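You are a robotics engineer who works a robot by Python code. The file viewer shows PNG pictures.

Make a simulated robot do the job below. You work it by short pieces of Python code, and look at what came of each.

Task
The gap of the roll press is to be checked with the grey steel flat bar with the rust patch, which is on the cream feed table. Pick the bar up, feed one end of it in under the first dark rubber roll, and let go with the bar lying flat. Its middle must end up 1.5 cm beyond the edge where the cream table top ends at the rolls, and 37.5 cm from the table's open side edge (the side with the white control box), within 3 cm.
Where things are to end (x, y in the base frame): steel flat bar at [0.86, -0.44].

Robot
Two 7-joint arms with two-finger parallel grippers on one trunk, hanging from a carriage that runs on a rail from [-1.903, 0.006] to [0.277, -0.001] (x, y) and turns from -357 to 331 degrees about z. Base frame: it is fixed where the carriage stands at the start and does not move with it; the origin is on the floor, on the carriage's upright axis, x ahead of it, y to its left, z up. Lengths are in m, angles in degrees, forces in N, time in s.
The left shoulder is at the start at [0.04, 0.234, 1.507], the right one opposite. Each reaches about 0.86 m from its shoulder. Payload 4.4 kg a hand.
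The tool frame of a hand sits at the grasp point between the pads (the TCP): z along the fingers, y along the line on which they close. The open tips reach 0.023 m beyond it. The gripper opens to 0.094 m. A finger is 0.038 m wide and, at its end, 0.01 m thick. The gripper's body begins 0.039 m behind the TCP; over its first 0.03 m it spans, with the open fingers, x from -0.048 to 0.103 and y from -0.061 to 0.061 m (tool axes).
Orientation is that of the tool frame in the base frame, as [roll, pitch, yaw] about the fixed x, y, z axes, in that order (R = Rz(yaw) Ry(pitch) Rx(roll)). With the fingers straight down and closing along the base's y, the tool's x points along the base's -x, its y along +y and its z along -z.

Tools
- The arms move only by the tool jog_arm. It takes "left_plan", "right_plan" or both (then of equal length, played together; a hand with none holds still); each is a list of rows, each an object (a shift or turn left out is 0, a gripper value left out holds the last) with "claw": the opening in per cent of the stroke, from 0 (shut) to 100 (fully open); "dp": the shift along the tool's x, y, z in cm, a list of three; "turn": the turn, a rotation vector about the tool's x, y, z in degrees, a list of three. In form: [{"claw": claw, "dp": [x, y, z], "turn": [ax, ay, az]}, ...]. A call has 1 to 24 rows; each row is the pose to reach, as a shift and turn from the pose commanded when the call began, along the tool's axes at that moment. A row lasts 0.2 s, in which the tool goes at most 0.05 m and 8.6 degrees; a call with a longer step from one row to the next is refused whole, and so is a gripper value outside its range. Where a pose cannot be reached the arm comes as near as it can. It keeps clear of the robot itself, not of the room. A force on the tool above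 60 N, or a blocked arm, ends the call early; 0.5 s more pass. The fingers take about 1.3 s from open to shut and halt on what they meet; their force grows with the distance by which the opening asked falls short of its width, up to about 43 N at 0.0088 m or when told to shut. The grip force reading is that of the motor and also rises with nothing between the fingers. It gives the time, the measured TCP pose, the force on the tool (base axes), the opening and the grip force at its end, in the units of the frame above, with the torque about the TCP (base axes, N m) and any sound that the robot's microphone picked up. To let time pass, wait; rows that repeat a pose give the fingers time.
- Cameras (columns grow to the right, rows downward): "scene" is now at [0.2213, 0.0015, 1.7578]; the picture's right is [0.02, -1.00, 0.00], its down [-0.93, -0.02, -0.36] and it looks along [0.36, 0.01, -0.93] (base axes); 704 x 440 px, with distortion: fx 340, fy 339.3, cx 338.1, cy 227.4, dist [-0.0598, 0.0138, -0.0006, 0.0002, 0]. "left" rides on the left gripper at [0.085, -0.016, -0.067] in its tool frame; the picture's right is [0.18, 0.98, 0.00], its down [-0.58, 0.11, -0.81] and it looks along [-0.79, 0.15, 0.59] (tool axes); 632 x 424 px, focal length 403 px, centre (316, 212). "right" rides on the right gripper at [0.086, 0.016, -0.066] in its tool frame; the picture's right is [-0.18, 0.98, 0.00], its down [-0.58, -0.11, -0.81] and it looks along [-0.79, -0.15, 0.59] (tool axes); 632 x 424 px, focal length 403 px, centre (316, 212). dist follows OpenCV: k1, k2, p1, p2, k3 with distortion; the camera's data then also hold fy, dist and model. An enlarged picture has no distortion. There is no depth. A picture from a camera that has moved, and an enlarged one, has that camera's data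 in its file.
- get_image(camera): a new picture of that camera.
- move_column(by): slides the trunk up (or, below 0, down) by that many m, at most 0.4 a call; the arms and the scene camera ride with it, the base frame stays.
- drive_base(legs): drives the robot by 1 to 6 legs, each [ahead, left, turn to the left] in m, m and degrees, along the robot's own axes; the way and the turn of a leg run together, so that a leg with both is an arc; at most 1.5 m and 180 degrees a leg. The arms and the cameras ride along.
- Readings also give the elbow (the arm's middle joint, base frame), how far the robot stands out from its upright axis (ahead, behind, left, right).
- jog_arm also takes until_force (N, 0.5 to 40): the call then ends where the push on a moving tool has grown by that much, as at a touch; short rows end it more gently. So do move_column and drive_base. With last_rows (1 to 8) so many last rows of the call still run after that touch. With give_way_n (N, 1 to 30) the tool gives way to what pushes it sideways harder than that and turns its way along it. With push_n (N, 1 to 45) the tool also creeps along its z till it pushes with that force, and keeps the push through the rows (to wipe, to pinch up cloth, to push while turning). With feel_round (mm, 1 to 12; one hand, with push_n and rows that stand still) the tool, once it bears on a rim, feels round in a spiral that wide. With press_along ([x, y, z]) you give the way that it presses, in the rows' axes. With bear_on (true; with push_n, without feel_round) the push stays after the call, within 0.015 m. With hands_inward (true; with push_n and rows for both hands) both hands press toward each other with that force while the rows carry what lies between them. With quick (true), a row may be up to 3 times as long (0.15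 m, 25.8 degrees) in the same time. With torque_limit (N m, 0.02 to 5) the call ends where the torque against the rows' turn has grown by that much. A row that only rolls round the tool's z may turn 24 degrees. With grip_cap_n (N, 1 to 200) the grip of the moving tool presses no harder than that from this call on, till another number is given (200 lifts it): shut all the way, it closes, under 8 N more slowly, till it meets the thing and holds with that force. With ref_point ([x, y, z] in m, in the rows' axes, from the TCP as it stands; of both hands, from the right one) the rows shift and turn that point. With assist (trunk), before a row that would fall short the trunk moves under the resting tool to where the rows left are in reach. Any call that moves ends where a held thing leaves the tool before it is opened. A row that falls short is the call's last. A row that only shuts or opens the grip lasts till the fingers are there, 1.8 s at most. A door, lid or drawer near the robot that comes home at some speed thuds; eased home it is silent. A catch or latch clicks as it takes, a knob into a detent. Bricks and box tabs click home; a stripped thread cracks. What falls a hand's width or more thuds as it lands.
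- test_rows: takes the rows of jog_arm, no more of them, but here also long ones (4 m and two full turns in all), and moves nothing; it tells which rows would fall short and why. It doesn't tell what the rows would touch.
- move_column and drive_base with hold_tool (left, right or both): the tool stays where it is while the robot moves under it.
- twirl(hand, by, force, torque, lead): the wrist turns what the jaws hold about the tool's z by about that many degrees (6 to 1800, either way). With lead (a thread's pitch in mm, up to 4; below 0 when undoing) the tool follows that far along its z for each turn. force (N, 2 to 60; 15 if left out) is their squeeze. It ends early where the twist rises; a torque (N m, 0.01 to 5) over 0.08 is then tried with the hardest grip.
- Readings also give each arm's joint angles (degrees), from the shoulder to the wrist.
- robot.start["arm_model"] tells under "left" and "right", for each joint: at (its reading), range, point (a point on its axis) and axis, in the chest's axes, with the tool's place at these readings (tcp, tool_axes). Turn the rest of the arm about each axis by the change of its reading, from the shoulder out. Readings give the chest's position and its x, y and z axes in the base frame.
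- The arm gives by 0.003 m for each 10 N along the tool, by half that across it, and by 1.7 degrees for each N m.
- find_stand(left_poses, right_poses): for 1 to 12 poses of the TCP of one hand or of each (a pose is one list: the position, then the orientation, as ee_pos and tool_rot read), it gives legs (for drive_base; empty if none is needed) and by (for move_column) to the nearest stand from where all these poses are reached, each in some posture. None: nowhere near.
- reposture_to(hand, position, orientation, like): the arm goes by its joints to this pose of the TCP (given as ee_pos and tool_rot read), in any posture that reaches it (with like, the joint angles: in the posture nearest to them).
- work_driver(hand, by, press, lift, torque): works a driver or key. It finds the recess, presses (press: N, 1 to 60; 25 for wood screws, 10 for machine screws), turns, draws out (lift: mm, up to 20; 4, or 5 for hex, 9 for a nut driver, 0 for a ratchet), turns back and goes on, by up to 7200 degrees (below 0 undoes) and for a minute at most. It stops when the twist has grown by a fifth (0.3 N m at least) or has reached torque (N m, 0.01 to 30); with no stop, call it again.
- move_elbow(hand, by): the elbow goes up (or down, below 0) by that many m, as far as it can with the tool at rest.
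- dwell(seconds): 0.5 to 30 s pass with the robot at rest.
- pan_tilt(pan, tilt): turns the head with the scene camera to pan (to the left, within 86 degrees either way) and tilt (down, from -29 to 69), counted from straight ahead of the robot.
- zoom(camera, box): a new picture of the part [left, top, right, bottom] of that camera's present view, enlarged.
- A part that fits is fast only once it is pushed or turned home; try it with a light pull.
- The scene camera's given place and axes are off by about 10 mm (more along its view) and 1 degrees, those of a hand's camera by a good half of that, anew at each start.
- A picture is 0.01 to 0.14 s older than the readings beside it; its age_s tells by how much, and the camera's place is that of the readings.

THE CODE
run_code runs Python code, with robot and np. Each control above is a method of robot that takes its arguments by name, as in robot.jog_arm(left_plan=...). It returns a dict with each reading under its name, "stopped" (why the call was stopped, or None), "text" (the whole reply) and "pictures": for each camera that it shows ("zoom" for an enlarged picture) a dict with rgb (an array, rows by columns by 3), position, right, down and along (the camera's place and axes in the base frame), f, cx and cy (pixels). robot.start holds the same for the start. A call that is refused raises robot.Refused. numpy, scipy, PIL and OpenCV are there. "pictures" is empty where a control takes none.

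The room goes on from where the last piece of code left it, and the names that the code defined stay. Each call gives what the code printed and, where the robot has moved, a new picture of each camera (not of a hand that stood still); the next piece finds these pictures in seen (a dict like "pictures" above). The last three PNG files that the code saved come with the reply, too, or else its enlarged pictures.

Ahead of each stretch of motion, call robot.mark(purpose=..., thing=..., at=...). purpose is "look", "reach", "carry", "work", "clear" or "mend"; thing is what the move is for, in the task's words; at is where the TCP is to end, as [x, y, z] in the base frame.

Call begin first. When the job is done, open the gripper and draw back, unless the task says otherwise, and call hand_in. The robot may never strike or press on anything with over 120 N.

Request:
begin()

```text
The code runs in /workdir/runs/start0.
clock: 0.0
left_ee_pos: [0.449, -0.0028, 1.0519]
left_tool_rot: [180.0, 0.0, -180.0]
left_contact_force: [0.2, 0.5, -0.1]
left_wrist_torque: [0.0, 0.0, 0.01]
left_width: 0.0941
left_finger_force: 0.1
left_joint angles: [36.9, 10.4, -64.7, 86.0, 37.3, -94.1, 61.3]
left_elbow: [0.2755, 0.2711, 1.2149]
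right_ee_pos: [0.2625, -0.2736, 0.9947]
right_tool_rot: [-179.9, 0.0, -179.9]
right_contact_force: [-0.6, 0.1, -0.2]
right_wrist_torque: [0.02, 0.03, -0.02]
right_width: 0.0943
right_finger_force: 0.1
right_joint angles: [-0.2, 51.2, -47.8, 117.9, 32.2, -77.3, 52.6]
right_elbow: [0.0607, -0.5129, 1.2548]
trunk travel left (down, up): [-0.644, 0.126]
robot x, y, heading: [-0.0005, 0.0019, 0.2]
stands out: [0.501, 0.094, 0.35, 0.594]
chest position: [-0.0002, -0.0002, 1.5069]
chest axes: [[1.0, 0.0, 0.0], [0.0, 1.0, 0.0], [0.0, 0.0, 1.0]]
head pan, tilt: [1.4, 68.8]
at 0 s; pictures: scene, right, left
```

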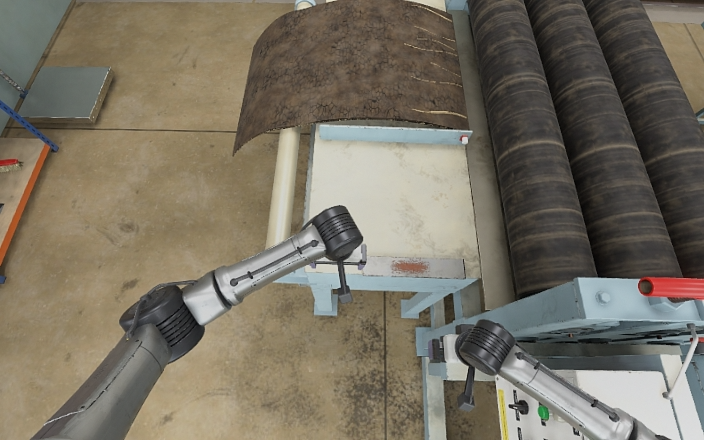

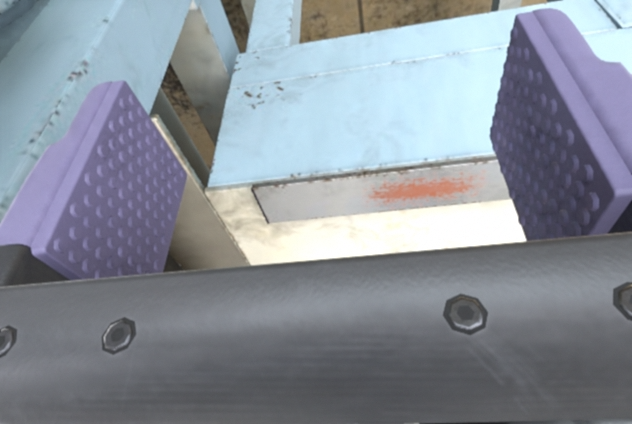

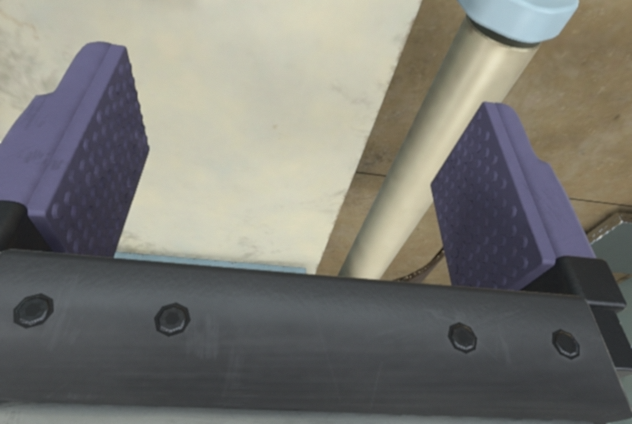

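```python
import json
from PIL import Image
s=robot.start
print(s.keys())
for k,v in s['pictures'].items():
    print(k,{a:(b if a!='rgb' else b.shape) for a,b in v.items()})
print(s['arm_model'])
Image.fromarray(s['pictures']['scene']['rgb']).resize((1408,880),Image.LANCZOS).save('s.png')
z1=robot.zoom(camera='scene',box=[290,190,530,340])
print({a:(b if a!='rgb' else b.shape) for a,b in z1['pictures']['zoom'].items()})
Image.fromarray(z1['pictures']['zoom']['rgb']).save('z1.png')
z2=robot.zoom(camera='scene',box=[280,90,600,300])
Image.fromarray(z2['pictures']['zoom']['rgb']).save('z2.png')
```

```text
dict_keys(['stopped', 'text', 'clock', 'left_ee_pos', 'left_tool_rot', 'left_contact_force', 'left_wrist_torque', 'left_width', 'left_finger_force', 'left_joint angles', 'left_elbow', 'right_ee_pos', 'right_tool_rot', 'right_contact_force', 'right_wrist_torque', 'right_width', 'right_finger_force', 'right_joint angles', 'right_elbow', 'trunk travel left (down, up)', 'robot x, y, heading', 'stands out', 'chest position', 'chest axes', 'head pan, tilt', 'pictures', 'arm_model'])
scene {'position': array([2.2130e-01, 1.5000e-03, 1.7578e+00]), 'right': array([ 0.0247, -0.9997,  0.    ]), 'down': array([-0.9318, -0.023 , -0.3624]), 'along': array([ 0.3622,  0.009 , -0.932 ]), 'f': 340.0, 'cx': 338.1, 'cy': 227.4, 'fy': 339.3, 'dist': array([-0.0598,  0.0138, -0.0006,  0.0002,  0.    ]), 'model': 'radial', 'age_s': 0.047, 'rgb': (440, 704, 3)}
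right {'position': array([ 0.1771, -0.258 ,  1.0606]), 'right': array([0.1842, 0.9829, 0.0015]), 'down': array([ 0.5806, -0.1101,  0.8068]), 'along': array([ 0.7931, -0.1477, -0.5909]), 'f': 402.6, 'cx': 316.0, 'cy': 212.0, 'age_s': 0.018, 'rgb': (424, 632, 3)}
left {'position': array([ 0.3643, -0.0185,  1.1203]), 'right': array([-1.852e-01,  9.827e-01,  4.000e-04]), 'down': array([0.5821, 0.1094, 0.8057]), 'along': array([ 0.7917,  0.1495, -0.5923]), 'f': 402.6, 'cx': 316.0, 'cy': 212.0, 'age_s': 0.02, 'rgb': (424, 632, 3)}
{'left': {'at': [36.94, 10.42, -64.71, 86.01, 37.35, -94.07, 61.25], 'range': [[-66.0, 170.0], [-23.0, 147.0], [-147.0, 147.0], [2.0, 144.0], [-164.0, 164.0], [-115.0, 115.0], [-172.0, 172.0]], 'point': [[0.04, 0.1614, 0.0], [0.04, 0.2344, 0.0], [0.1064, 0.2547, -0.0883], [0.2751, 0.2743, -0.2904], [0.3425, 0.1908, -0.3079], [0.4488, -0.0028, -0.2921], [0.4487, -0.0028, -0.3471]], 'axis': [[0.0, -1.0, 0.0], [0.7993, 0.0, 0.6009], [-0.591, -0.1809, 0.7861], [-0.6763, -0.4202, -0.6051], [-0.4799, 0.8745, -0.071], [-0.8767, -0.4811, 0.0001], [0.0001, 0.0, 1.0]], 'slides': [False, False, False, False, False, False, False], 'tcp': [0.4487, -0.0028, -0.4541], 'tool_axes': [[-1.0, -0.0001, 0.0001], [-0.0001, 1.0, 0.0], [-0.0001, 0.0, -1.0]]}, 'right': {'at': [-0.22, 51.21, -47.83, 117.9, 32.17, -77.33, 52.57], 'range': [[-66.0, 170.0], [-23.0, 147.0], [-147.0, 147.0], [2.0, 144.0], [-164.0, 164.0], [-115.0, 115.0], [-172.0, 172.0]], 'point': [[0.04, -0.1614, 0.0], [0.04, -0.2343, 0.0], [0.0397, -0.3219, -0.0704], [0.06, -0.5117, -0.2527], [0.1314, -0.4457, -0.3014], [0.2626, -0.2742, -0.3501], [0.2626, -0.2742, -0.4051]], 'axis': [[0.0, -1.0, 0.0], [-1.0, 0.0, 0.0039], [-0.0024, -0.7795, -0.6265], [0.7432, -0.4205, 0.5203], [0.5924, 0.7751, -0.2197], [0.7947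, -0.6071, 0.001], [0.0006, -0.0009, -1.0]], 'slides': [False, False, False, False, False, False, False], 'tcp': [0.2627, -0.2743, -0.5121], 'tool_axes': [[-1.0, -0.0008, -0.0006], [-0.0008, 1.0, -0.0009], [0.0006, -0.0009, -1.0]]}}
{'position': array([2.2130e-01, 1.5000e-03, 1.7578e+00]), 'right': array([ 0.0247, -0.9997,  0.    ]), 'down': array([-0.9318, -0.023 , -0.3624]), 'along': array([ 0.3622,  0.009 , -0.932 ]), 'f': 975.8, 'cx': 139.3, 'cy': 109.2, 'age_s': 0.047, 'rgb': (442, 704, 3)}
at 0 s; pictures: s.png, z1.png, z2.png
```

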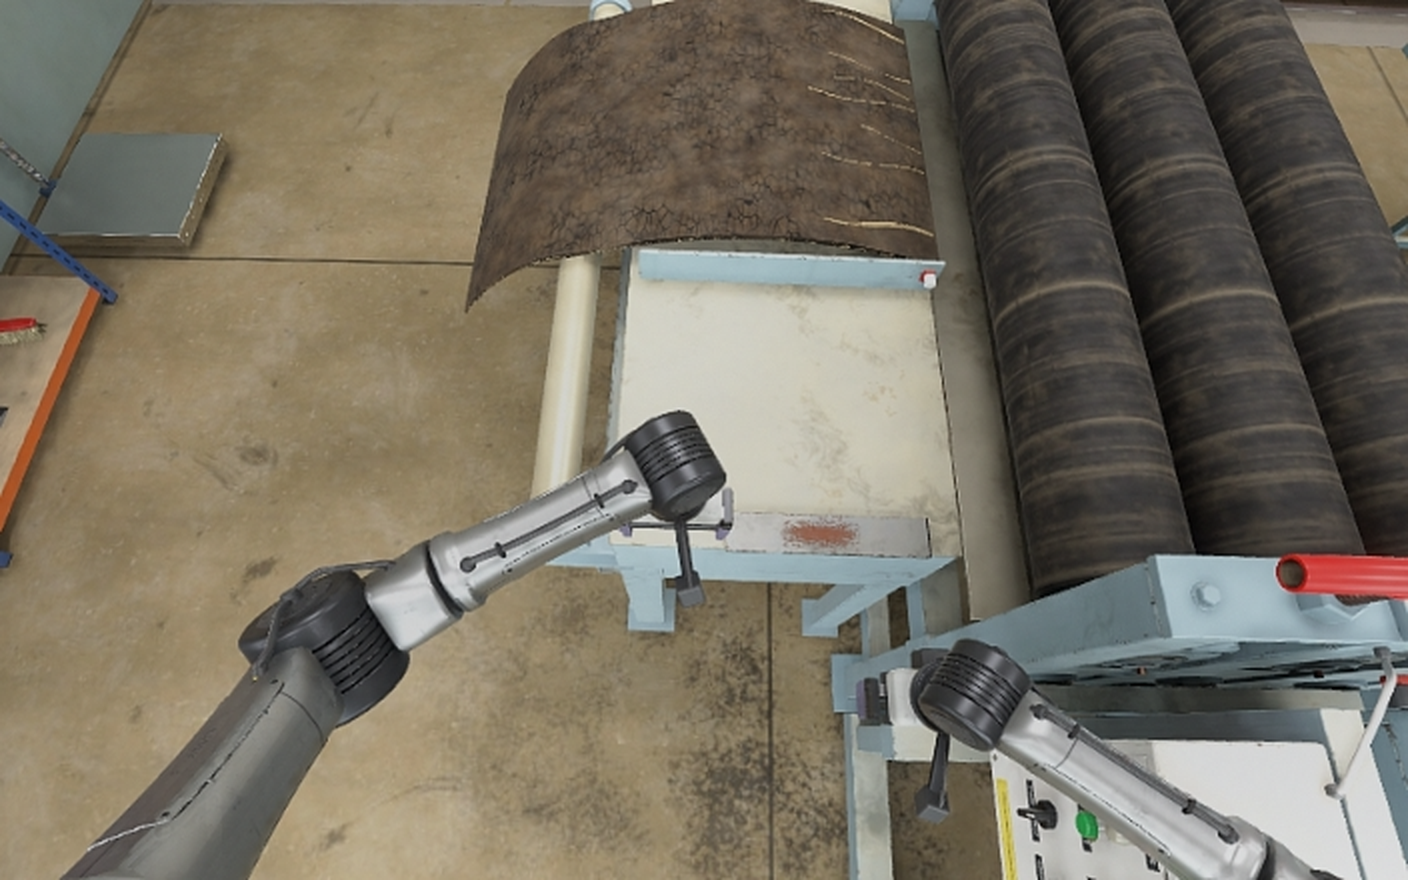

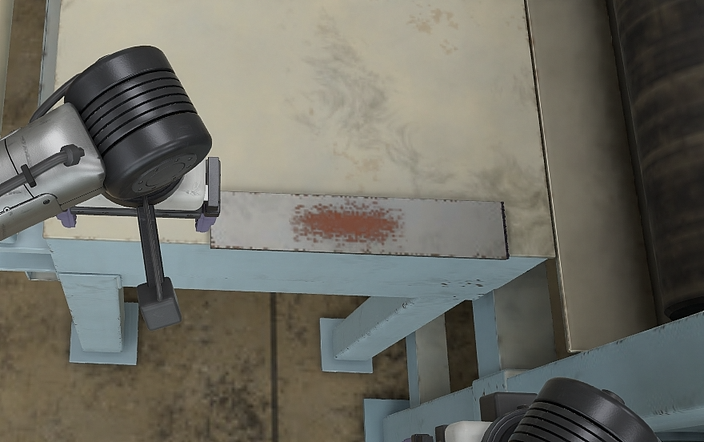

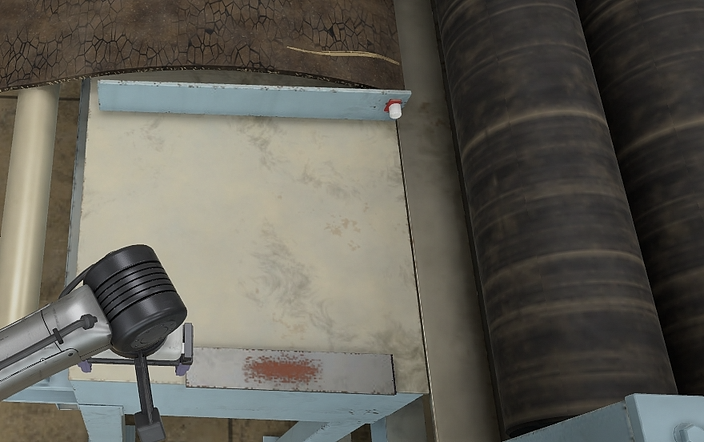

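```python
def zz(cam,box,name):
    r=robot.zoom(camera=cam,box=box)['pictures']['zoom']
    Image.fromarray(r['rgb']).save(name); return r
A=zz('scene',[420,230,520,300],'a.png')
B=zz('right',[180,130,330,240],'b.png')
C=zz('scene',[340,230,440,300],'c.png')
for r in (A,B,C): print({a:(b if a!='rgb' else b.shape) for a,b in r.items()})
```

```text
{'position': array([2.2130e-01, 1.5000e-03, 1.7578e+00]), 'right': array([ 0.0247, -0.9997,  0.    ]), 'down': array([-0.9318, -0.023 , -0.3624]), 'along': array([ 0.3622,  0.009 , -0.932 ]), 'f': 2096.6, 'cx': -473.1, 'cy': -16.1, 'age_s': 0.047, 'rgb': (442, 704, 3)}
{'position': array([ 0.1771, -0.258 ,  1.0606]), 'right': array([0.1842, 0.9829, 0.0015]), 'down': array([ 0.5806, -0.1101,  0.8068]), 'along': array([ 0.7931, -0.1477, -0.5909]), 'f': 1551.7, 'cx': 551.1, 'cy': 316.1, 'age_s': 0.018, 'rgb': (424, 632, 3)}
{'position': array([2.2130e-01, 1.5000e-03, 1.7578e+00]), 'right': array([ 0.0247, -0.9997,  0.    ]), 'down': array([-0.9318, -0.023 , -0.3624]), 'along': array([ 0.3622,  0.009 , -0.932 ]), 'f': 2120.4, 'cx': 25.7, 'cy': -16.3, 'age_s': 0.047, 'rgb': (442, 704, 3)}
at 0 s; pictures: a.png, b.png, c.png
```

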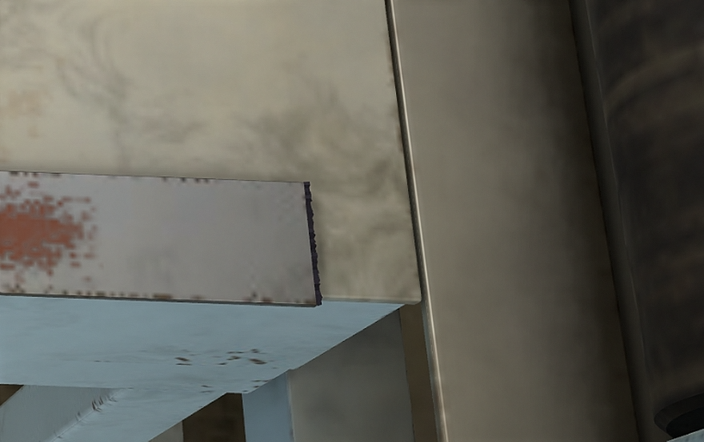

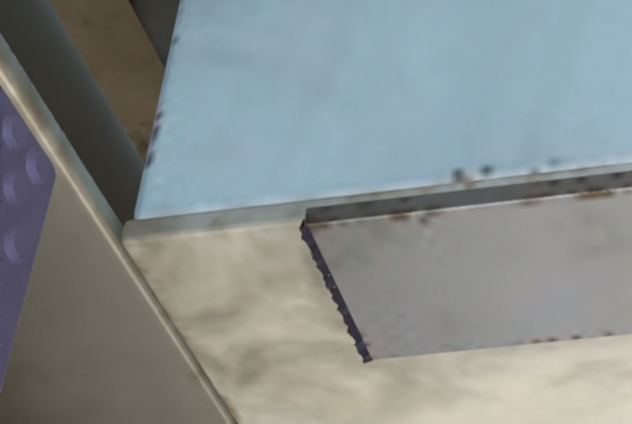

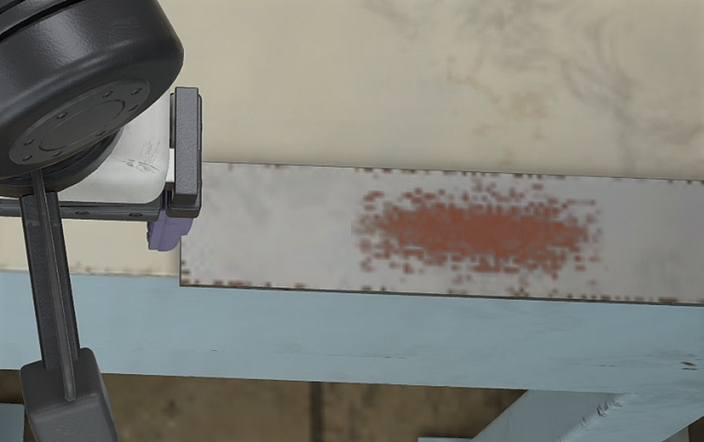

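```python
import cv2
def ray(p,u,v):
    if 'dist' in p:
        K=np.array([[p['f'],0,p['cx']],[0,p['fy'],p['cy']],[0,0,1]])
        x,y=cv2.undistortPoints(np.array([[[u,v]]],float),K,np.array(p['dist']))[0,0]
    else:
        x,y=(u-p['cx'])/p['f'],(v-p['cy'])/p['f']
    d=np.array(p['along'])+x*np.array(p['right'])+y*np.array(p['down'])
    return np.array(p['position']),d/np.linalg.norm(d)
def tri(*obs):
    M=np.zeros((3,3));b=np.zeros(3);rs=[ray(*o) for o in obs]
    for o,d in rs:
        P=np.eye(3)-np.outer(d,d);M+=P;b+=P@o
    X=np.linalg.solve(M,b)
    return X.round(4),[round(float(np.linalg.norm(np.cross(X-o,d))),4) for o,d in rs]
def onz(p,u,v,z):
    o,d=ray(p,u,v);return (o+d*(z-o[2])/d[2]).round(4)
def proj(p,X):
    d=np.array(X)-p['position'];x,y,z=d@p['right'],d@p['down'],d@p['along'];x/=z;y/=z
    if 'dist' in p:
        k1,k2,p1,p2,k3=p['dist'];r=x*x+y*y;s=1+k1*r+k2*r*r
        return (p['cx']+p['f']*(x*s+2*p1*x*y+p2*(r+2*x*x)),p['cy']+p['fy']*(y*s+p1*(r+2*y*y)+2*p2*x*y))
    return (p['cx']+p['f']*x,p['cy']+p['f']*y)
print('bar near right top',tri((A,318,304),(B,305,225)))
print('bar far right top',tri((A,307,182),(B,368,360)))
print('table corner',tri((A,420,299),(B,125,238)))
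S0=robot.start['pictures']['scene'];Z1=z1['pictures']['zoom'];Z2=z2['pictures']['zoom']
for z in (0.78,0.8,0.82):
    print(z,[onz(*o,z) for o in [(A,318,304),(A,307,182),(C,181,285),(A,420,299),(Z2,397,122),(Z2,88,113),(Z1,46,238)]])
```

```text
bar near right top (array([ 0.4362, -0.3556,  0.8319]), [0.008, 0.008])
bar far right top (array([ 0.4935, -0.3575,  0.8302]), [0.0079, 0.0079])
table corner (array([ 0.4398, -0.4025,  0.827 ]), [0.007, 0.007])
0.78 [array([ 0.4483, -0.3666,  0.78  ]), array([ 0.508, -0.368,  0.78 ]), array([ 0.4516, -0.0656,  0.78  ]), array([ 0.4519, -0.4151,  0.78  ]), array([ 0.9142, -0.4216,  0.78  ]), array([0.9194, 0.1002, 0.78  ]), array([0.4577, 0.1028, 0.78  ])]
0.8 [array([ 0.4437, -0.3591,  0.8   ]), array([ 0.5022, -0.3605,  0.8   ]), array([ 0.4469, -0.0642,  0.8   ]), array([ 0.4472, -0.4066,  0.8   ]), array([ 0.9001, -0.4129,  0.8   ]), array([0.9052, 0.0982, 0.8   ]), array([0.4528, 0.1008, 0.8   ])]
0.82 [array([ 0.4391, -0.3516,  0.82  ]), array([ 0.4963, -0.3529,  0.82  ]), array([ 0.4421, -0.0629,  0.82  ]), array([ 0.4425, -0.3981,  0.82  ]), array([ 0.8859, -0.4043,  0.82  ]), array([0.8909, 0.0962, 0.82  ]), array([0.448 , 0.0987, 0.82  ])]
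at 0 s; pictures: none, as the robot has not moved
```

```python
from scipy.spatial.transform import Rotation as Rot
from PIL import ImageDraw
def Rm(rpy): return Rot.from_euler('xyz',rpy,degrees=True).as_matrix()
def overlay(p,pts,name,scale=2):
    im=Image.fromarray(p['rgb']);im=im.resize((im.width*scale,im.height*scale),Image.LANCZOS);d=ImageDraw.Draw(im)
    for i,X in enumerate(pts):
        u,v=proj(p,X);u*=scale;v*=scale
        d.ellipse([u-3,v-3,u+3,v+3],outline='red');d.text((u+5,v-5),str(i),fill='yellow')
    im.save(name)
def handpts(s,h):
    P=np.array(s[h+'_ee_pos']);R=Rm(s[h+'_tool_rot'])
    L=[[0.019,0.047,0.023],[0.019,0.057,0.023],[0.019,-0.047,0.023],[0.019,-0.057,0.023],[-0.019,0.057,0.023],[-0.019,-0.057,0.023],[0.085,-0.016 if h=='left' else 0.016,-0.067],[0,0,-0.162]]
    return [P+R@np.array(l) for l in L]
HL=zz('scene',[270,195,420,315],'hl.png');HR=zz('scene',[410,305,560,420],'hr.png')
overlay(HL,handpts(s,'left'),'hl.png');overlay(HR,handpts(s,'right'),'hr.png')
F=zz('scene',[440,230,704,440],'f.png')
Image.fromarray(F['rgb']).resize((F['rgb'].shape[1]*2,F['rgb'].shape[0]*2),Image.LANCZOS).save('f.png')
```

```text
at 0 s; pictures: hl.png, hr.png, f.png
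```

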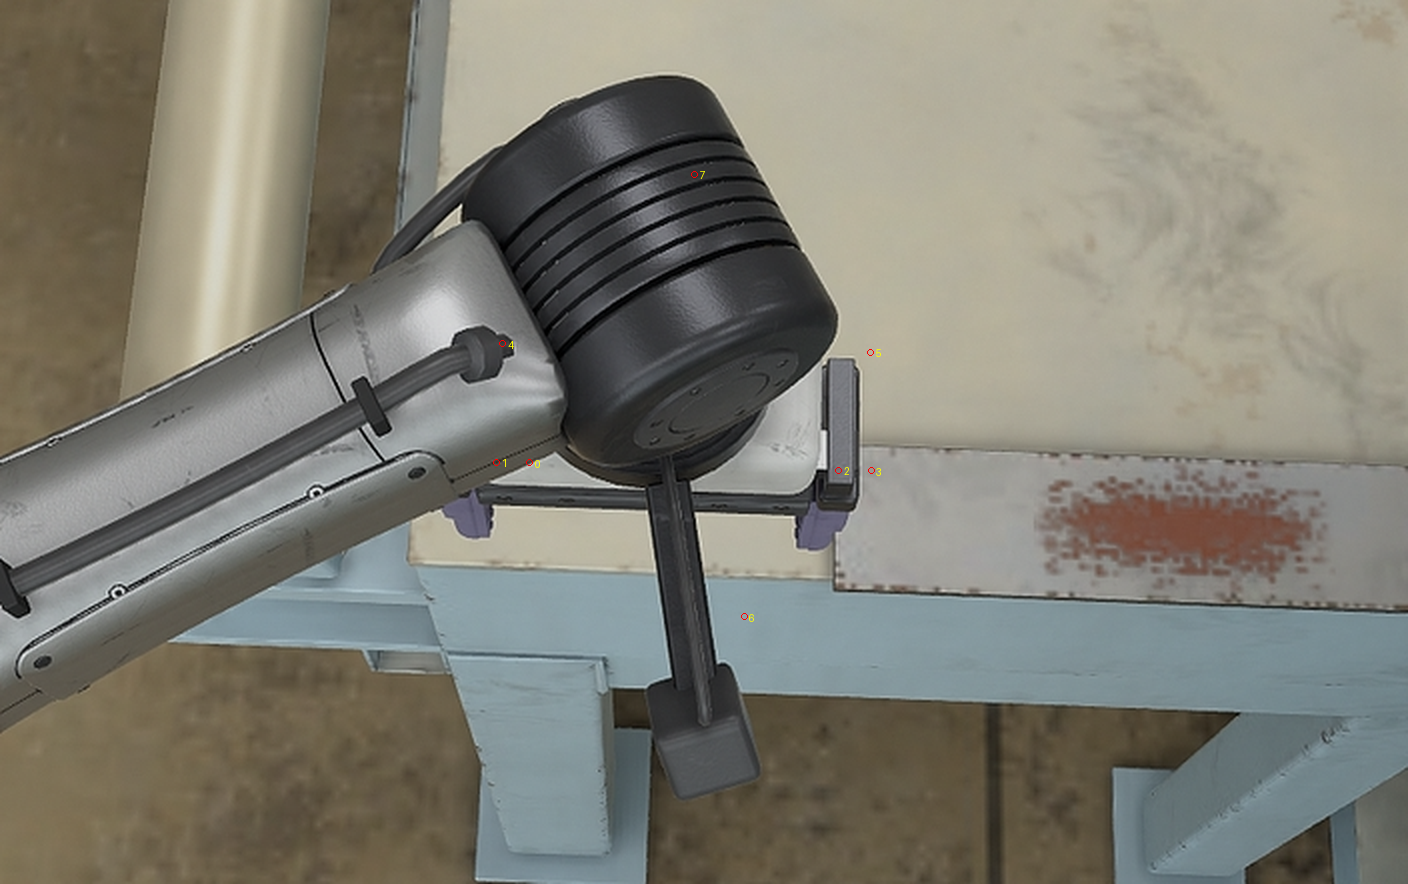

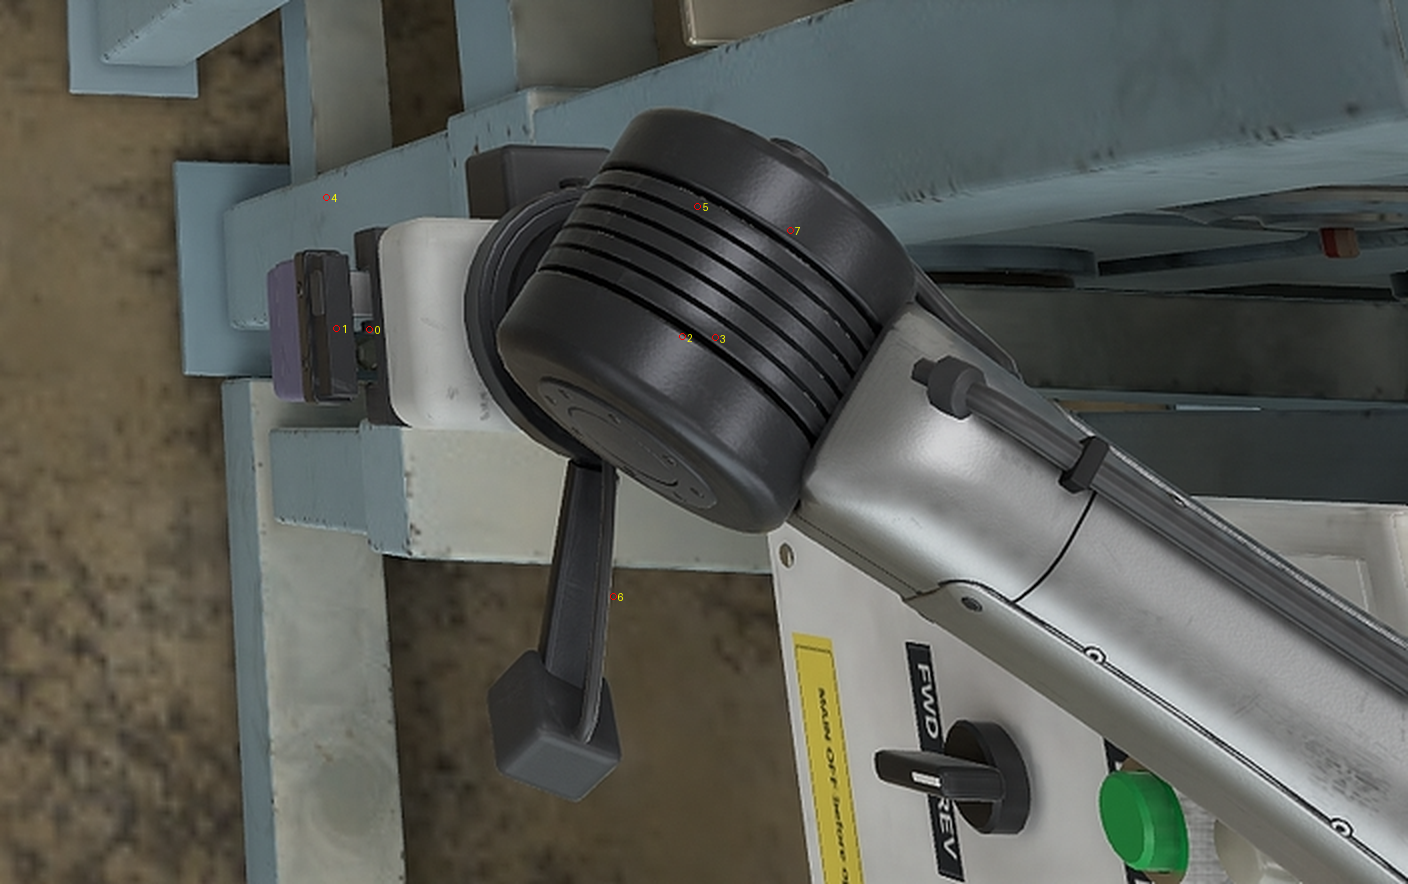

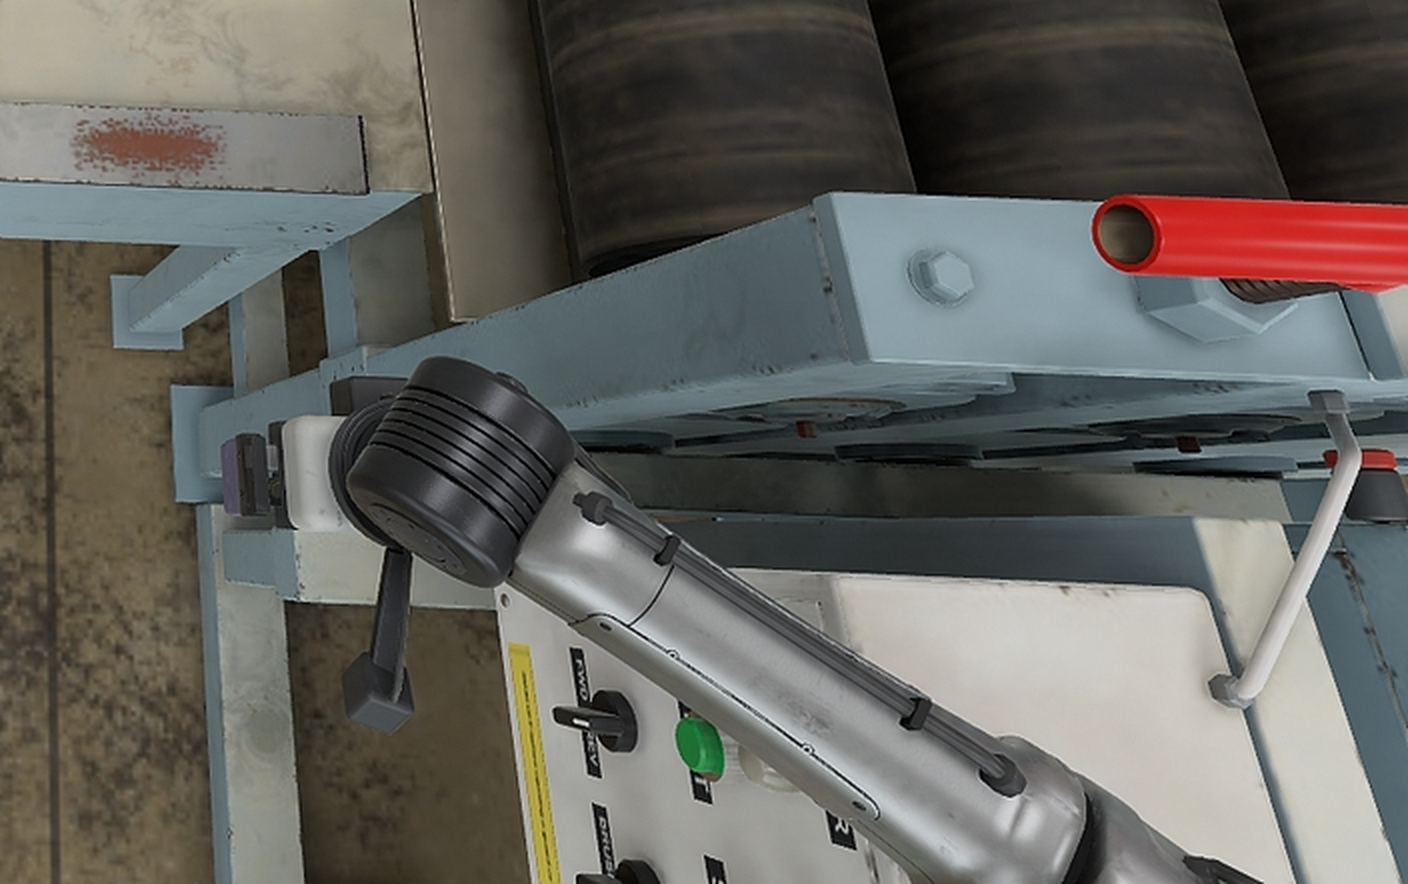

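```python
from scipy.optimize import least_squares
def corr(p,e):
    q=dict(p);M=np.array([p['right'],p['down'],p['along']]).T
    q['position']=np.array(p['position'])+M@e[:3]
    M2=M@Rot.from_rotvec(e[3:6]).as_matrix()
    q['right'],q['down'],q['along']=M2.T
    return q
hl=handpts(s,'left');hr=handpts(s,'right')
known=[(HL,hl[0],245,269,.001),(HL,hl[2],399,274.5,.001),(HR,hr[1],137.5,200,.0015),(HR,hr[4],134,133,.0015),(HL,hl[7],325,132,.004),(HR,hr[7],352,160,.004)]
pairs=[((A,318,304),(B,305,225)),((A,307,182),(B,368,360)),((A,420,299),(B,125,238))]
verts=[(HL,(224,327.5),(254,425)),(HL,(303.5,330),(305,426)),(F,(406,102.5),(102,205))]
def pr(p,u,v,X):
    o,d=ray(p,u,v);return np.cross(X-o,d)
def res(x):
    es,er=x[:6],x[6:12];X=x[12:].reshape(-1,3);r=[]
    r+=list(es[:3]/[.008,.008,.012])+list(es[3:]/.017)+list(er[:3]/.005)+list(er[3:]/.01)
    for p,P,u,v,sg in known: r+=list(pr(corr(p,es),u,v,P)/sg)
    for (a,b),P in zip(pairs,X):
        r+=list(pr(corr(a[0],es),*a[1:],P)/.001)+list(pr(corr(b[0],er),*b[1:],P)/.001)
    for p,a,b in verts:
        q=corr(p,es);n=np.cross(ray(q,*a)[1],ray(q,*b)[1]);r.append(n[2]/np.linalg.norm(n)/.005)
    r.append((X[0,2]-X[1,2])/.0005)
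    return np.array(r)
x0=np.r_[np.zeros(12),[.47,-.37,.8,.53,-.37,.8,.48,-.42,.8]]
o=least_squares(res,x0);print(o.cost,o.x[:3],np.degrees(o.x[3:6]),o.x[6:9],np.degrees(o.x[9:12]),o.x[12:].reshape(-1,3))
print(np.sqrt(np.diag(np.linalg.inv(o.jac.T@o.jac))).round(4))
ES=o.x[:6];ER=o.x[6:12];z=o.x[-1]
print([onz(corr(a,ES),u,v,z) for a,u,v in [(A,318,304),(A,307,182),(C,181,285),(A,420,299),(Z2,397,122),(Z2,88,113),(Z1,46,238)]])
for nm,(u,v) in dict(rollL=(502,200),rollL2=(515,290),rollR=(578,200),rollR2=(596,275),frame=(577,278),red=(645,287)).items():
    oo,d=ray(corr(S0,ES),u,v);print(nm,oo,d/-d[2])
G=zz('scene',[470,240,570,320],'g.png')
H=zz('right',[0,0,320,280],'h.png')
```

```text
5.5995794448260865 [ 0.00470029 -0.01369439 -0.01504497] [ 0.8304557   0.5161502  -0.56544387] [-0.00197901  0.00235036  0.00191419] [-0.12052514 -0.19166235  0.02882187] [[ 0.4719376  -0.38078839  0.80715287]
 [ 0.53252473 -0.38193949  0.8072287 ]
 [ 0.47886863 -0.43444759  0.7970249 ]]
[0.0027 0.0032 0.0034 0.0042 0.0035 0.0039 0.0036 0.0047 0.0046 0.0095
 0.0079 0.0097 0.0034 0.0042 0.0102 0.0041 0.0043 0.0102 0.0039 0.0054
 0.011 ]
[array([ 0.4748, -0.3849,  0.797 ]), array([ 0.5354, -0.3863,  0.797 ]), array([ 0.4754, -0.0805,  0.797 ]), array([ 0.4789, -0.4341,  0.797 ]), array([ 0.9513, -0.4409,  0.797 ]), array([0.949 , 0.0897, 0.797 ]), array([0.4801, 0.0888, 0.797 ])]
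rollL [ 0.22872724 -0.00301932  1.77678476] [ 0.52417168 -0.54526233 -1.        ]
rollL2 [ 0.22872724 -0.00301932  1.77678476] [ 0.21999093 -0.53991512 -1.        ]
rollR [ 0.22872724 -0.00301932  1.77678476] [ 0.53527872 -0.81415195 -1.        ]
rollR2 [ 0.22872724 -0.00301932  1.77678476] [ 0.27291326 -0.81050205 -1.        ]
frame [ 0.22872724 -0.00301932  1.77678476] [ 0.26187912 -0.74547556 -1.        ]
red [ 0.22872724 -0.00301932  1.77678476] [ 0.23782726 -0.96340541 -1.        ]
at 0 s; pictures: g.png, h.png
```

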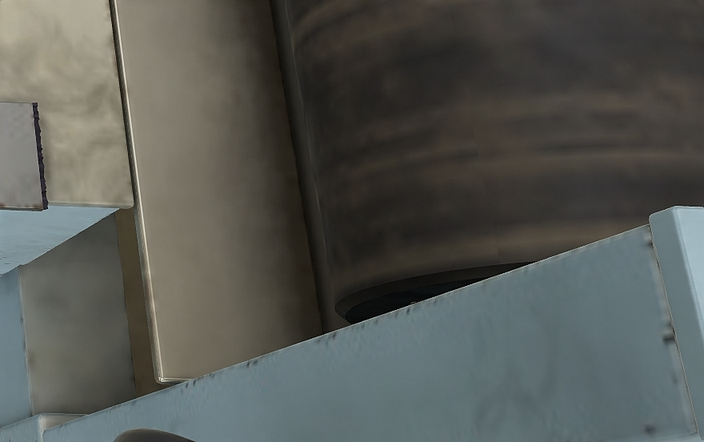

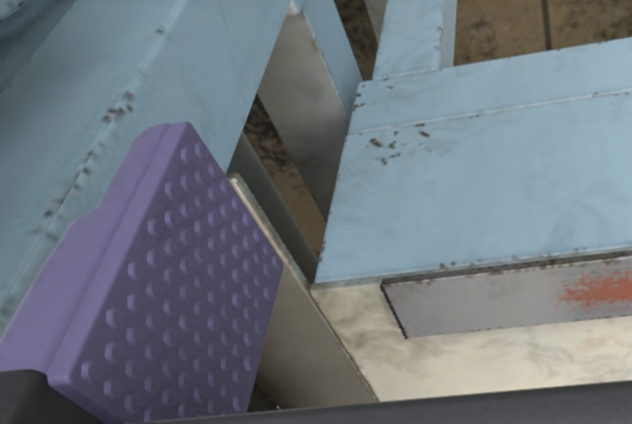

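```python
print('plate corner',tri((corr(G,ES),160,379),(corr(H,ER),233,180)))
print('table corner',tri((corr(G,ES),132,204),(corr(H,ER),312,289)))
RG=np.array([[0,1,0],[1,0,0],[0,0,-1]]).T
eul=Rot.from_matrix(RG).as_euler('xyz',degrees=True).tolist();print(eul)
r=robot.find_stand(left_poses=[[0.505,-0.2,0.82]+eul,[0.86,-0.27,0.85]+eul,[0.86,-0.42,0.82]+eul,[0.84,-0.33,0.95]+eul]);print(r['text'] if isinstance(r,dict) else r)
AM=s['arm_model']
def fk(h,q):
    m=AM[h];R=np.eye(3);t=np.zeros(3);pts=[]
    for i in range(7):
        p=np.array(m['point'][i]);a=np.array(m['axis'][i]);a=a/np.linalg.norm(a)
        pts.append(R@p+t)
        Ri=Rot.from_rotvec(a*np.radians(q[i]-m['at'][i])).as_matrix()
        t=t+R@(p-Ri@p);R=R@Ri
    return R@np.array(m['tcp'])+t,R@np.array(m['tool_axes']).T,pts
def ik(h,P,R,chest,th,q0):
    Rc=Rot.from_euler('z',th,degrees=True).as_matrix();Pc=Rc.T@(np.array(P)-chest);Rr=Rc.T@R
    rg=np.array(AM[h]['range'])
    def f(q):
        p,r,_=fk(h,q);return np.r_[(p-Pc)*1000,Rot.from_matrix(r.T@Rr).as_rotvec()*300,(q-q0)*0.01]
    o=least_squares(f,np.clip(q0,rg[:,0]+1,rg[:,1]-1),bounds=(rg[:,0],rg[:,1]))
    return o.x,np.linalg.norm(o.fun[:6]),Rc@fk(h,o.x)[2][3]+chest
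def Rz(a): return Rot.from_euler('z',a,degrees=True).as_matrix()
R0=Rm(s['left_tool_rot'])
for TH in (-70,-80):
    q=np.array(s['left_joint angles'])
    for P,R,c,th in [([.505,-.16,1.06],Rz(-55)@R0,[0,0,1.507],0),([.505,-.16,1.06],Rz(-55)@R0,[.135,0,1.507],TH/2),([.505,-.16,1.06],Rz(-55)@R0,[.27,0,1.507],TH),([.505,-.2,.825],RG,[.27,0,1.367],TH),([.86,-.27,.85],RG,[.27,0,1.367],TH),([.86,-.42,.825],RG,[.27,0,1.367],TH)]:
        q,e,el=ik('left',P,R,np.array(c),th,q);print(TH,P,q.round(),round(e,1),el.round(2))
```

```text
plate corner (array([ 0.3845, -0.4413,  0.7895]), [0.0016, 0.0016])
table corner (array([ 0.4791, -0.4343,  0.7958]), [0.0001, 0.0001])
[180.0, 0.0, 90.0]
legs: [[0.2739, -0.0009, 0.0], [0.0, 0.0, -60.0]]
by: -0.5
-70 [0.505, -0.16, 1.06] [ 51. -17. -72.  44.  44. -81.   3.] 0.0 [0.32 0.1  1.29]
-70 [0.505, -0.16, 1.06] [ 28.  23. -59. 104.  36. -98.  41.] 0.0 [0.52 0.17 1.2 ]
-70 [0.505, -0.16, 1.06] [   0.   38.  -50.  131.   23. -100.   76.] 0.0 [0.71 0.1  1.2 ]
-70 [0.505, -0.2, 0.825] [  9.  35. -62. 111.  25. -83.  42.] 0.0 [0.71 0.05 1.05]
-70 [0.86, -0.27, 0.85] [ 23.  51. -44.  76.  57. -70.  -6.] 0.0 [0.8  0.02 1.14]
-70 [0.86, -0.42, 0.825] [ 47.  24. -48.  26.  54. -64. -24.] 0.0 [ 0.72 -0.17  1.14]
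-80 [0.505, -0.16, 1.06] [ 51. -17. -72.  44.  44. -81.   3.] 0.0 [0.32 0.1  1.29]
-80 [0.505, -0.16, 1.06] [ 25.  27. -56. 108.  36. -98.  44.] 0.0 [0.54 0.16 1.2 ]
-80 [0.505, -0.16, 1.06] [ -9.  43. -44. 135.  22. -96.  83.] 0.0 [0.74 0.07 1.22]
-80 [0.505, -0.2, 0.825] [  1.  41. -56. 115.  23. -81.  49.] 0.0 [0.74 0.02 1.07]
-80 [0.86, -0.27, 0.85] [  7.  62. -36.  82.  62. -62.   0.] 0.0 [0.83 0.01 1.18]
-80 [0.86, -0.42, 0.825] [ 34.  40. -42.  47.  57. -67. -14.] 0.0 [ 0.76 -0.14  1.13]
at 0 s; pictures: scene
```

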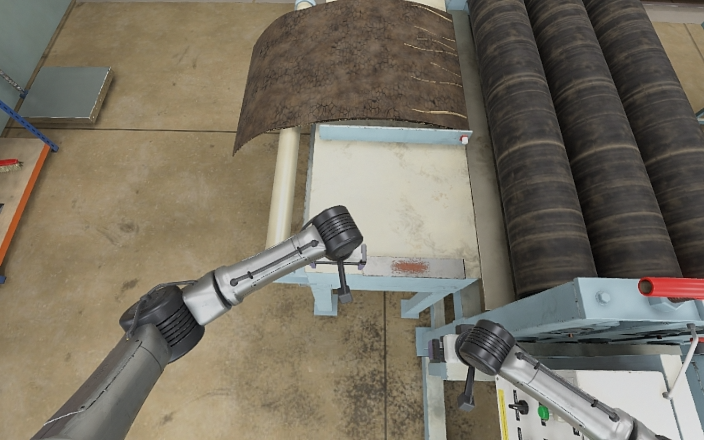

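```python
robot.mark(purpose='look',thing='room beside the white control box',at=s['left_ee_pos'])
r=robot.pan_tilt(pan=-70,tilt=60);print(r['text'])
S1=robot.get_image(camera='scene')['pictures']['scene'];print({a:b for a,b in S1.items() if a!='rgb'})
Image.fromarray(S1['rgb']).resize((1408,880),Image.LANCZOS).save('s1.png')
```

```text
clock: 1.8
left_ee_pos: [0.449, -0.0028, 1.0519]
left_tool_rot: [180.0, 0.0, -180.0]
left_contact_force: [0.8, 0.3, -0.6]
left_wrist_torque: [0.0, -0.02, 0.0]
left_width: 0.0941
left_finger_force: 0.1
left_joint angles: [36.9, 10.4, -64.7, 86.0, 37.3, -94.1, 61.3]
left_elbow: [0.2755, 0.2711, 1.2149]
right_ee_pos: [0.2625, -0.2736, 0.9947]
right_tool_rot: [-179.9, 0.0, -179.9]
right_contact_force: [-0.7, 0.4, 0.0]
right_wrist_torque: [0.01, 0.0, 0.02]
right_width: 0.0943
right_finger_force: 0.1
right_joint angles: [-0.2, 51.2, -47.8, 117.9, 32.2, -77.3, 52.6]
right_elbow: [0.0607, -0.5129, 1.2548]
trunk travel left (down, up): [-0.644, 0.126]
robot x, y, heading: [-0.0005, 0.0019, 0.2]
stands out: [0.501, 0.094, 0.35, 0.594]
chest position: [-0.0002, -0.0002, 1.5069]
chest axes: [[1.0, 0.0, 0.0], [0.0, 1.0, 0.0], [0.0, 0.0, 1.0]]
head pan, tilt: [-70.0, 60.1]
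{'position': array([ 0.1853, -0.0696,  1.7681]), 'right': array([-0.9394, -0.3427,  0.    ]), 'down': array([-0.2971,  0.8144, -0.4985]), 'along': array([ 0.1708, -0.4683, -0.8669]), 'f': 340.0, 'cx': 338.1, 'cy': 227.4, 'fy': 339.3, 'dist': array([-0.0598,  0.0138, -0.0006,  0.0002,  0.    ]), 'model': 'radial', 'age_s': 0.036}
at 2 s; pictures: scene, s1.png
```

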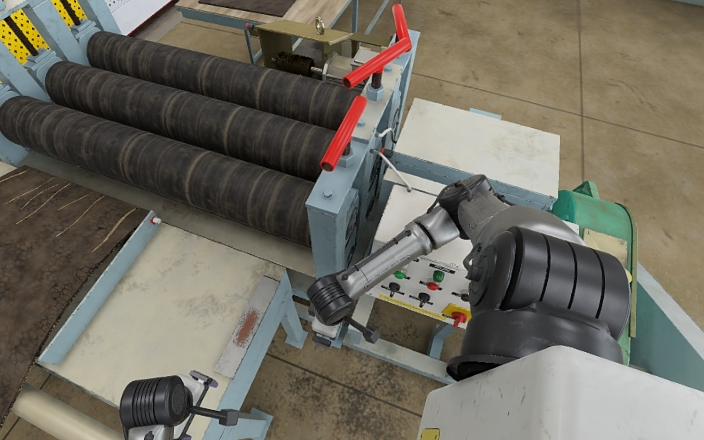

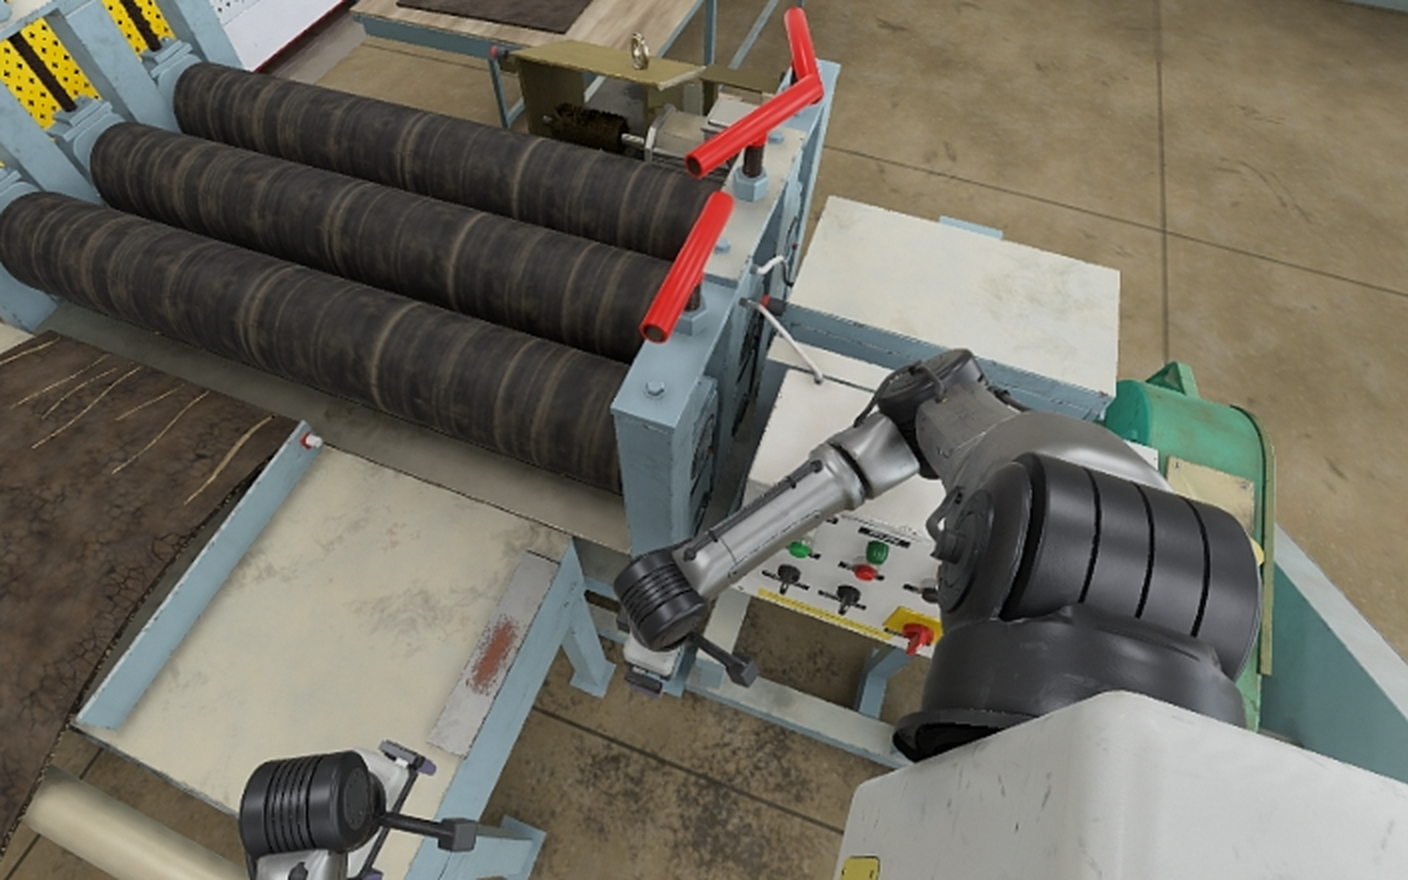

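```python
c0,c1=corr(S0,ES),corr(S1,ES)
for nm,a,b in [('frame top in',(576,278),(306,203)),('frame top out',(585,319),(335,216)),('red',(646,287),(327,166)),('box corner',(496,377),(364,289)),('green btn',(543,412),(399,275)),('pipe on box',(666,395),(409,189)),('table corner',(481,279),(287,268)),('lamp',(465,141),(158,221))]:
    print(nm,tri((c0,*a),(c1,*b)))
for uv in [(638,250),(704,345),(638,280),(704,372),(587,182),(633,335),(458,320)]:
    print(uv,[onz(c1,*uv,z)[:2].round(2).tolist() for z in (0,.4,.8,1.0,1.2,1.4)])
W=zz('scene',[520,160,704,420],'w.png')
W2=zz('scene',[180,240,340,400],'w2.png')
```

```text
frame top in (array([ 0.3901, -0.4577,  1.1661]), [0.0017, 0.0017])
frame top out (array([ 0.305 , -0.4125,  1.2263]), [0.0011, 0.0011])
red (array([ 0.3462, -0.4774,  1.2872]), [0.0011, 0.0011])
box corner (array([ 0.2129, -0.4112,  0.8864]), [0.0105, 0.0105])
green btn (array([ 0.1455, -0.4249,  1.0353]), [0.0009, 0.0009])
pipe on box (array([ 0.1852, -0.6005,  1.1378]), [0.0016, 0.0016])
table corner (array([ 0.4808, -0.4429,  0.774 ]), [0.0001, 0.0001])
lamp (array([ 0.9537, -0.4301,  0.8169]), [0.0026, 0.0026])
(638, 250) [[-1.27, -1.58], [-0.94, -1.25], [-0.62, -0.91], [-0.46, -0.74], [-0.29, -0.57], [-0.13, -0.4]]
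(704, 345) [[-1.58, -1.08], [-1.18, -0.86], [-0.79, -0.63], [-0.59, -0.52], [-0.4, -0.41], [-0.2, -0.29]]
(638, 280) [[-1.25, -1.36], [-0.93, -1.08], [-0.61, -0.79], [-0.45, -0.64], [-0.29, -0.5], [-0.13, -0.36]]
(704, 372) [[-1.55, -0.93], [-1.16, -0.74], [-0.78, -0.55], [-0.58, -0.45], [-0.39, -0.36], [-0.19, -0.26]]
(587, 182) [[-0.96, -2.04], [-0.71, -1.6], [-0.45, -1.16], [-0.32, -0.94], [-0.19, -0.72], [-0.07, -0.5]]
(633, 335) [[-1.2, -1.01], [-0.89, -0.8], [-0.58, -0.59], [-0.43, -0.49], [-0.27, -0.38], [-0.12, -0.28]]
(458, 320) [[-0.27, -0.77], [-0.17, -0.61], [-0.07, -0.46], [-0.02, -0.38], [0.03, -0.3], [0.08, -0.23]]
at 2 s; pictures: w.png, w2.png
```

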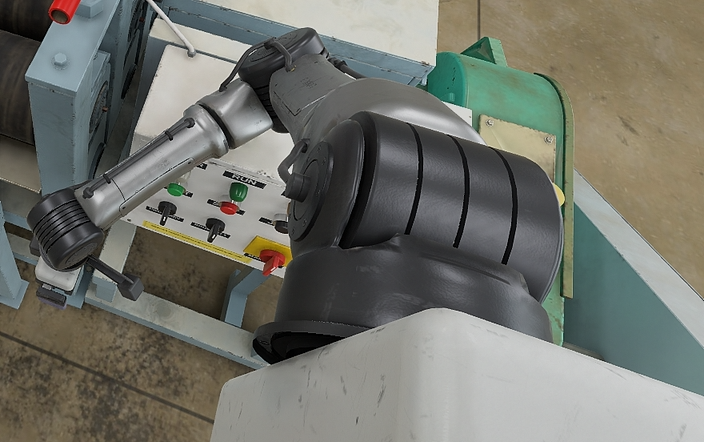

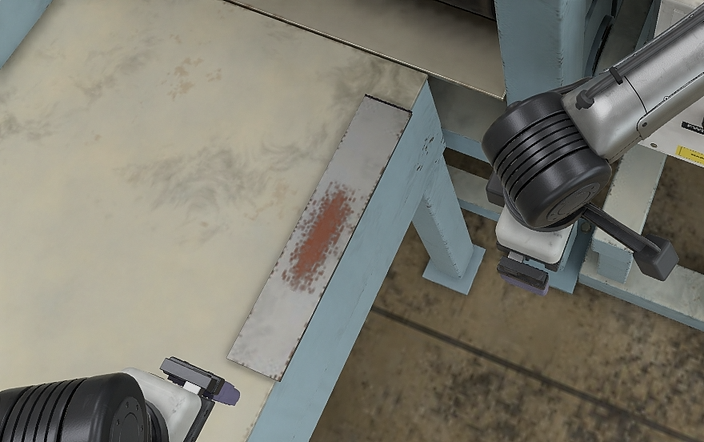

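```python
def ease(n,a=0.25):
    t=(np.arange(n)+.5)/n;v=np.minimum(1,np.minimum(t,1-t)/a);return np.cumsum(v)/v.sum()
def rows_to(st,h,P,R=None,n=10,claw=None,via=None):
    P0=np.array(st[h+'_ee_pos']);R0=Rm(st[h+'_tool_rot']);P=np.array(P,float)
    rv=np.zeros(3) if R is None else Rot.from_matrix(R0.T@R).as_rotvec(degrees=True)
    out=[]
    for t in ease(n):
        c=[P0]+[np.array(v,float) for v in (via or [])]+[P]
        while len(c)>1: c=[(1-t)*a+t*b for a,b in zip(c,c[1:])]
        row={'dp':(R0.T@(c[0]-P0)*100).round(3).tolist(),'turn':(rv*t).round(3).tolist()}
        if claw is not None: row['claw']=claw
        out.append(row)
    return out
st=r
LP=rows_to(st,'left',[0.49,-0.14,1.08],RG,15)
RP=rows_to(st,'right',[0.21,-0.16,1.05],None,15)
print(robot.test_rows(left_plan=LP,right_plan=RP)['text'])
```

```text
every row is in reach
at 2 s; pictures: scene
```

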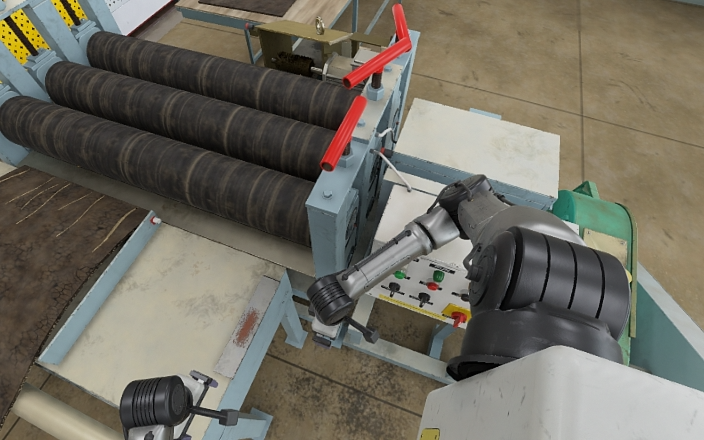

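```python
robot.mark(purpose='reach',thing='steel flat bar',at=[0.49,-0.14,1.08])
st=robot.jog_arm(left_plan=LP,right_plan=RP);print(st['text'])
L1=st['pictures'].get('left');st1=st
```

```text
clock: 6.5
left_ee_pos: [0.4858, -0.1313, 1.0791]
left_tool_rot: [-179.7, 0.1, 95.7]
left_contact_force: [-0.3, -0.7, -0.4]
left_wrist_torque: [-0.01, -0.02, -0.01]
left_width: 0.0941
left_finger_force: 0.0
left_joint angles: [53.1, -7.4, -79.3, 60.8, 51.1, -84.7, -17.8]
left_elbow: [0.3361, 0.1556, 1.2885]
right_ee_pos: [0.2165, -0.1844, 1.0392]
right_tool_rot: [-177.6, 0.3, 179.9]
right_contact_force: [0.9, 0.1, 0.0]
right_wrist_torque: [0.01, 0.04, 0.0]
right_width: 0.0943
right_finger_force: 0.0
right_joint angles: [0.3, 41.7, -54.8, 129.9, 21.6, -95.7, 63.6]
right_elbow: [0.0605, -0.4633, 1.2115]
left joints allow a turn about the tool's z of: [160.0, -180.0]
right joints allow a turn about the tool's z of: [170.0, -290.0]
the right forearm leant on something, up to 84 N
trunk travel left (down, up): [-0.643, 0.127]
robot x, y, heading: [-0.0006, 0.0019, 0.2]
stands out: [0.55, 0.094, 0.299, 0.544]
chest position: [-0.0005, -0.0002, 1.5065]
chest axes: [[1.0, -0.0002, -0.0002], [0.0002, 1.0, 0.0], [0.0002, 0.0, 1.0]]
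head pan, tilt: [-70.0, 60.1]
hardest press of base, trunk or arm so far: 83 N
stops so far: 1
stopped in row 15 (right hand): the arm was blocked (forearm on something outside); the commanded pose is now the measured one
at 6 s; hardest press of base, trunk or arm so far: 83 N; pictures: scene, right, left
```

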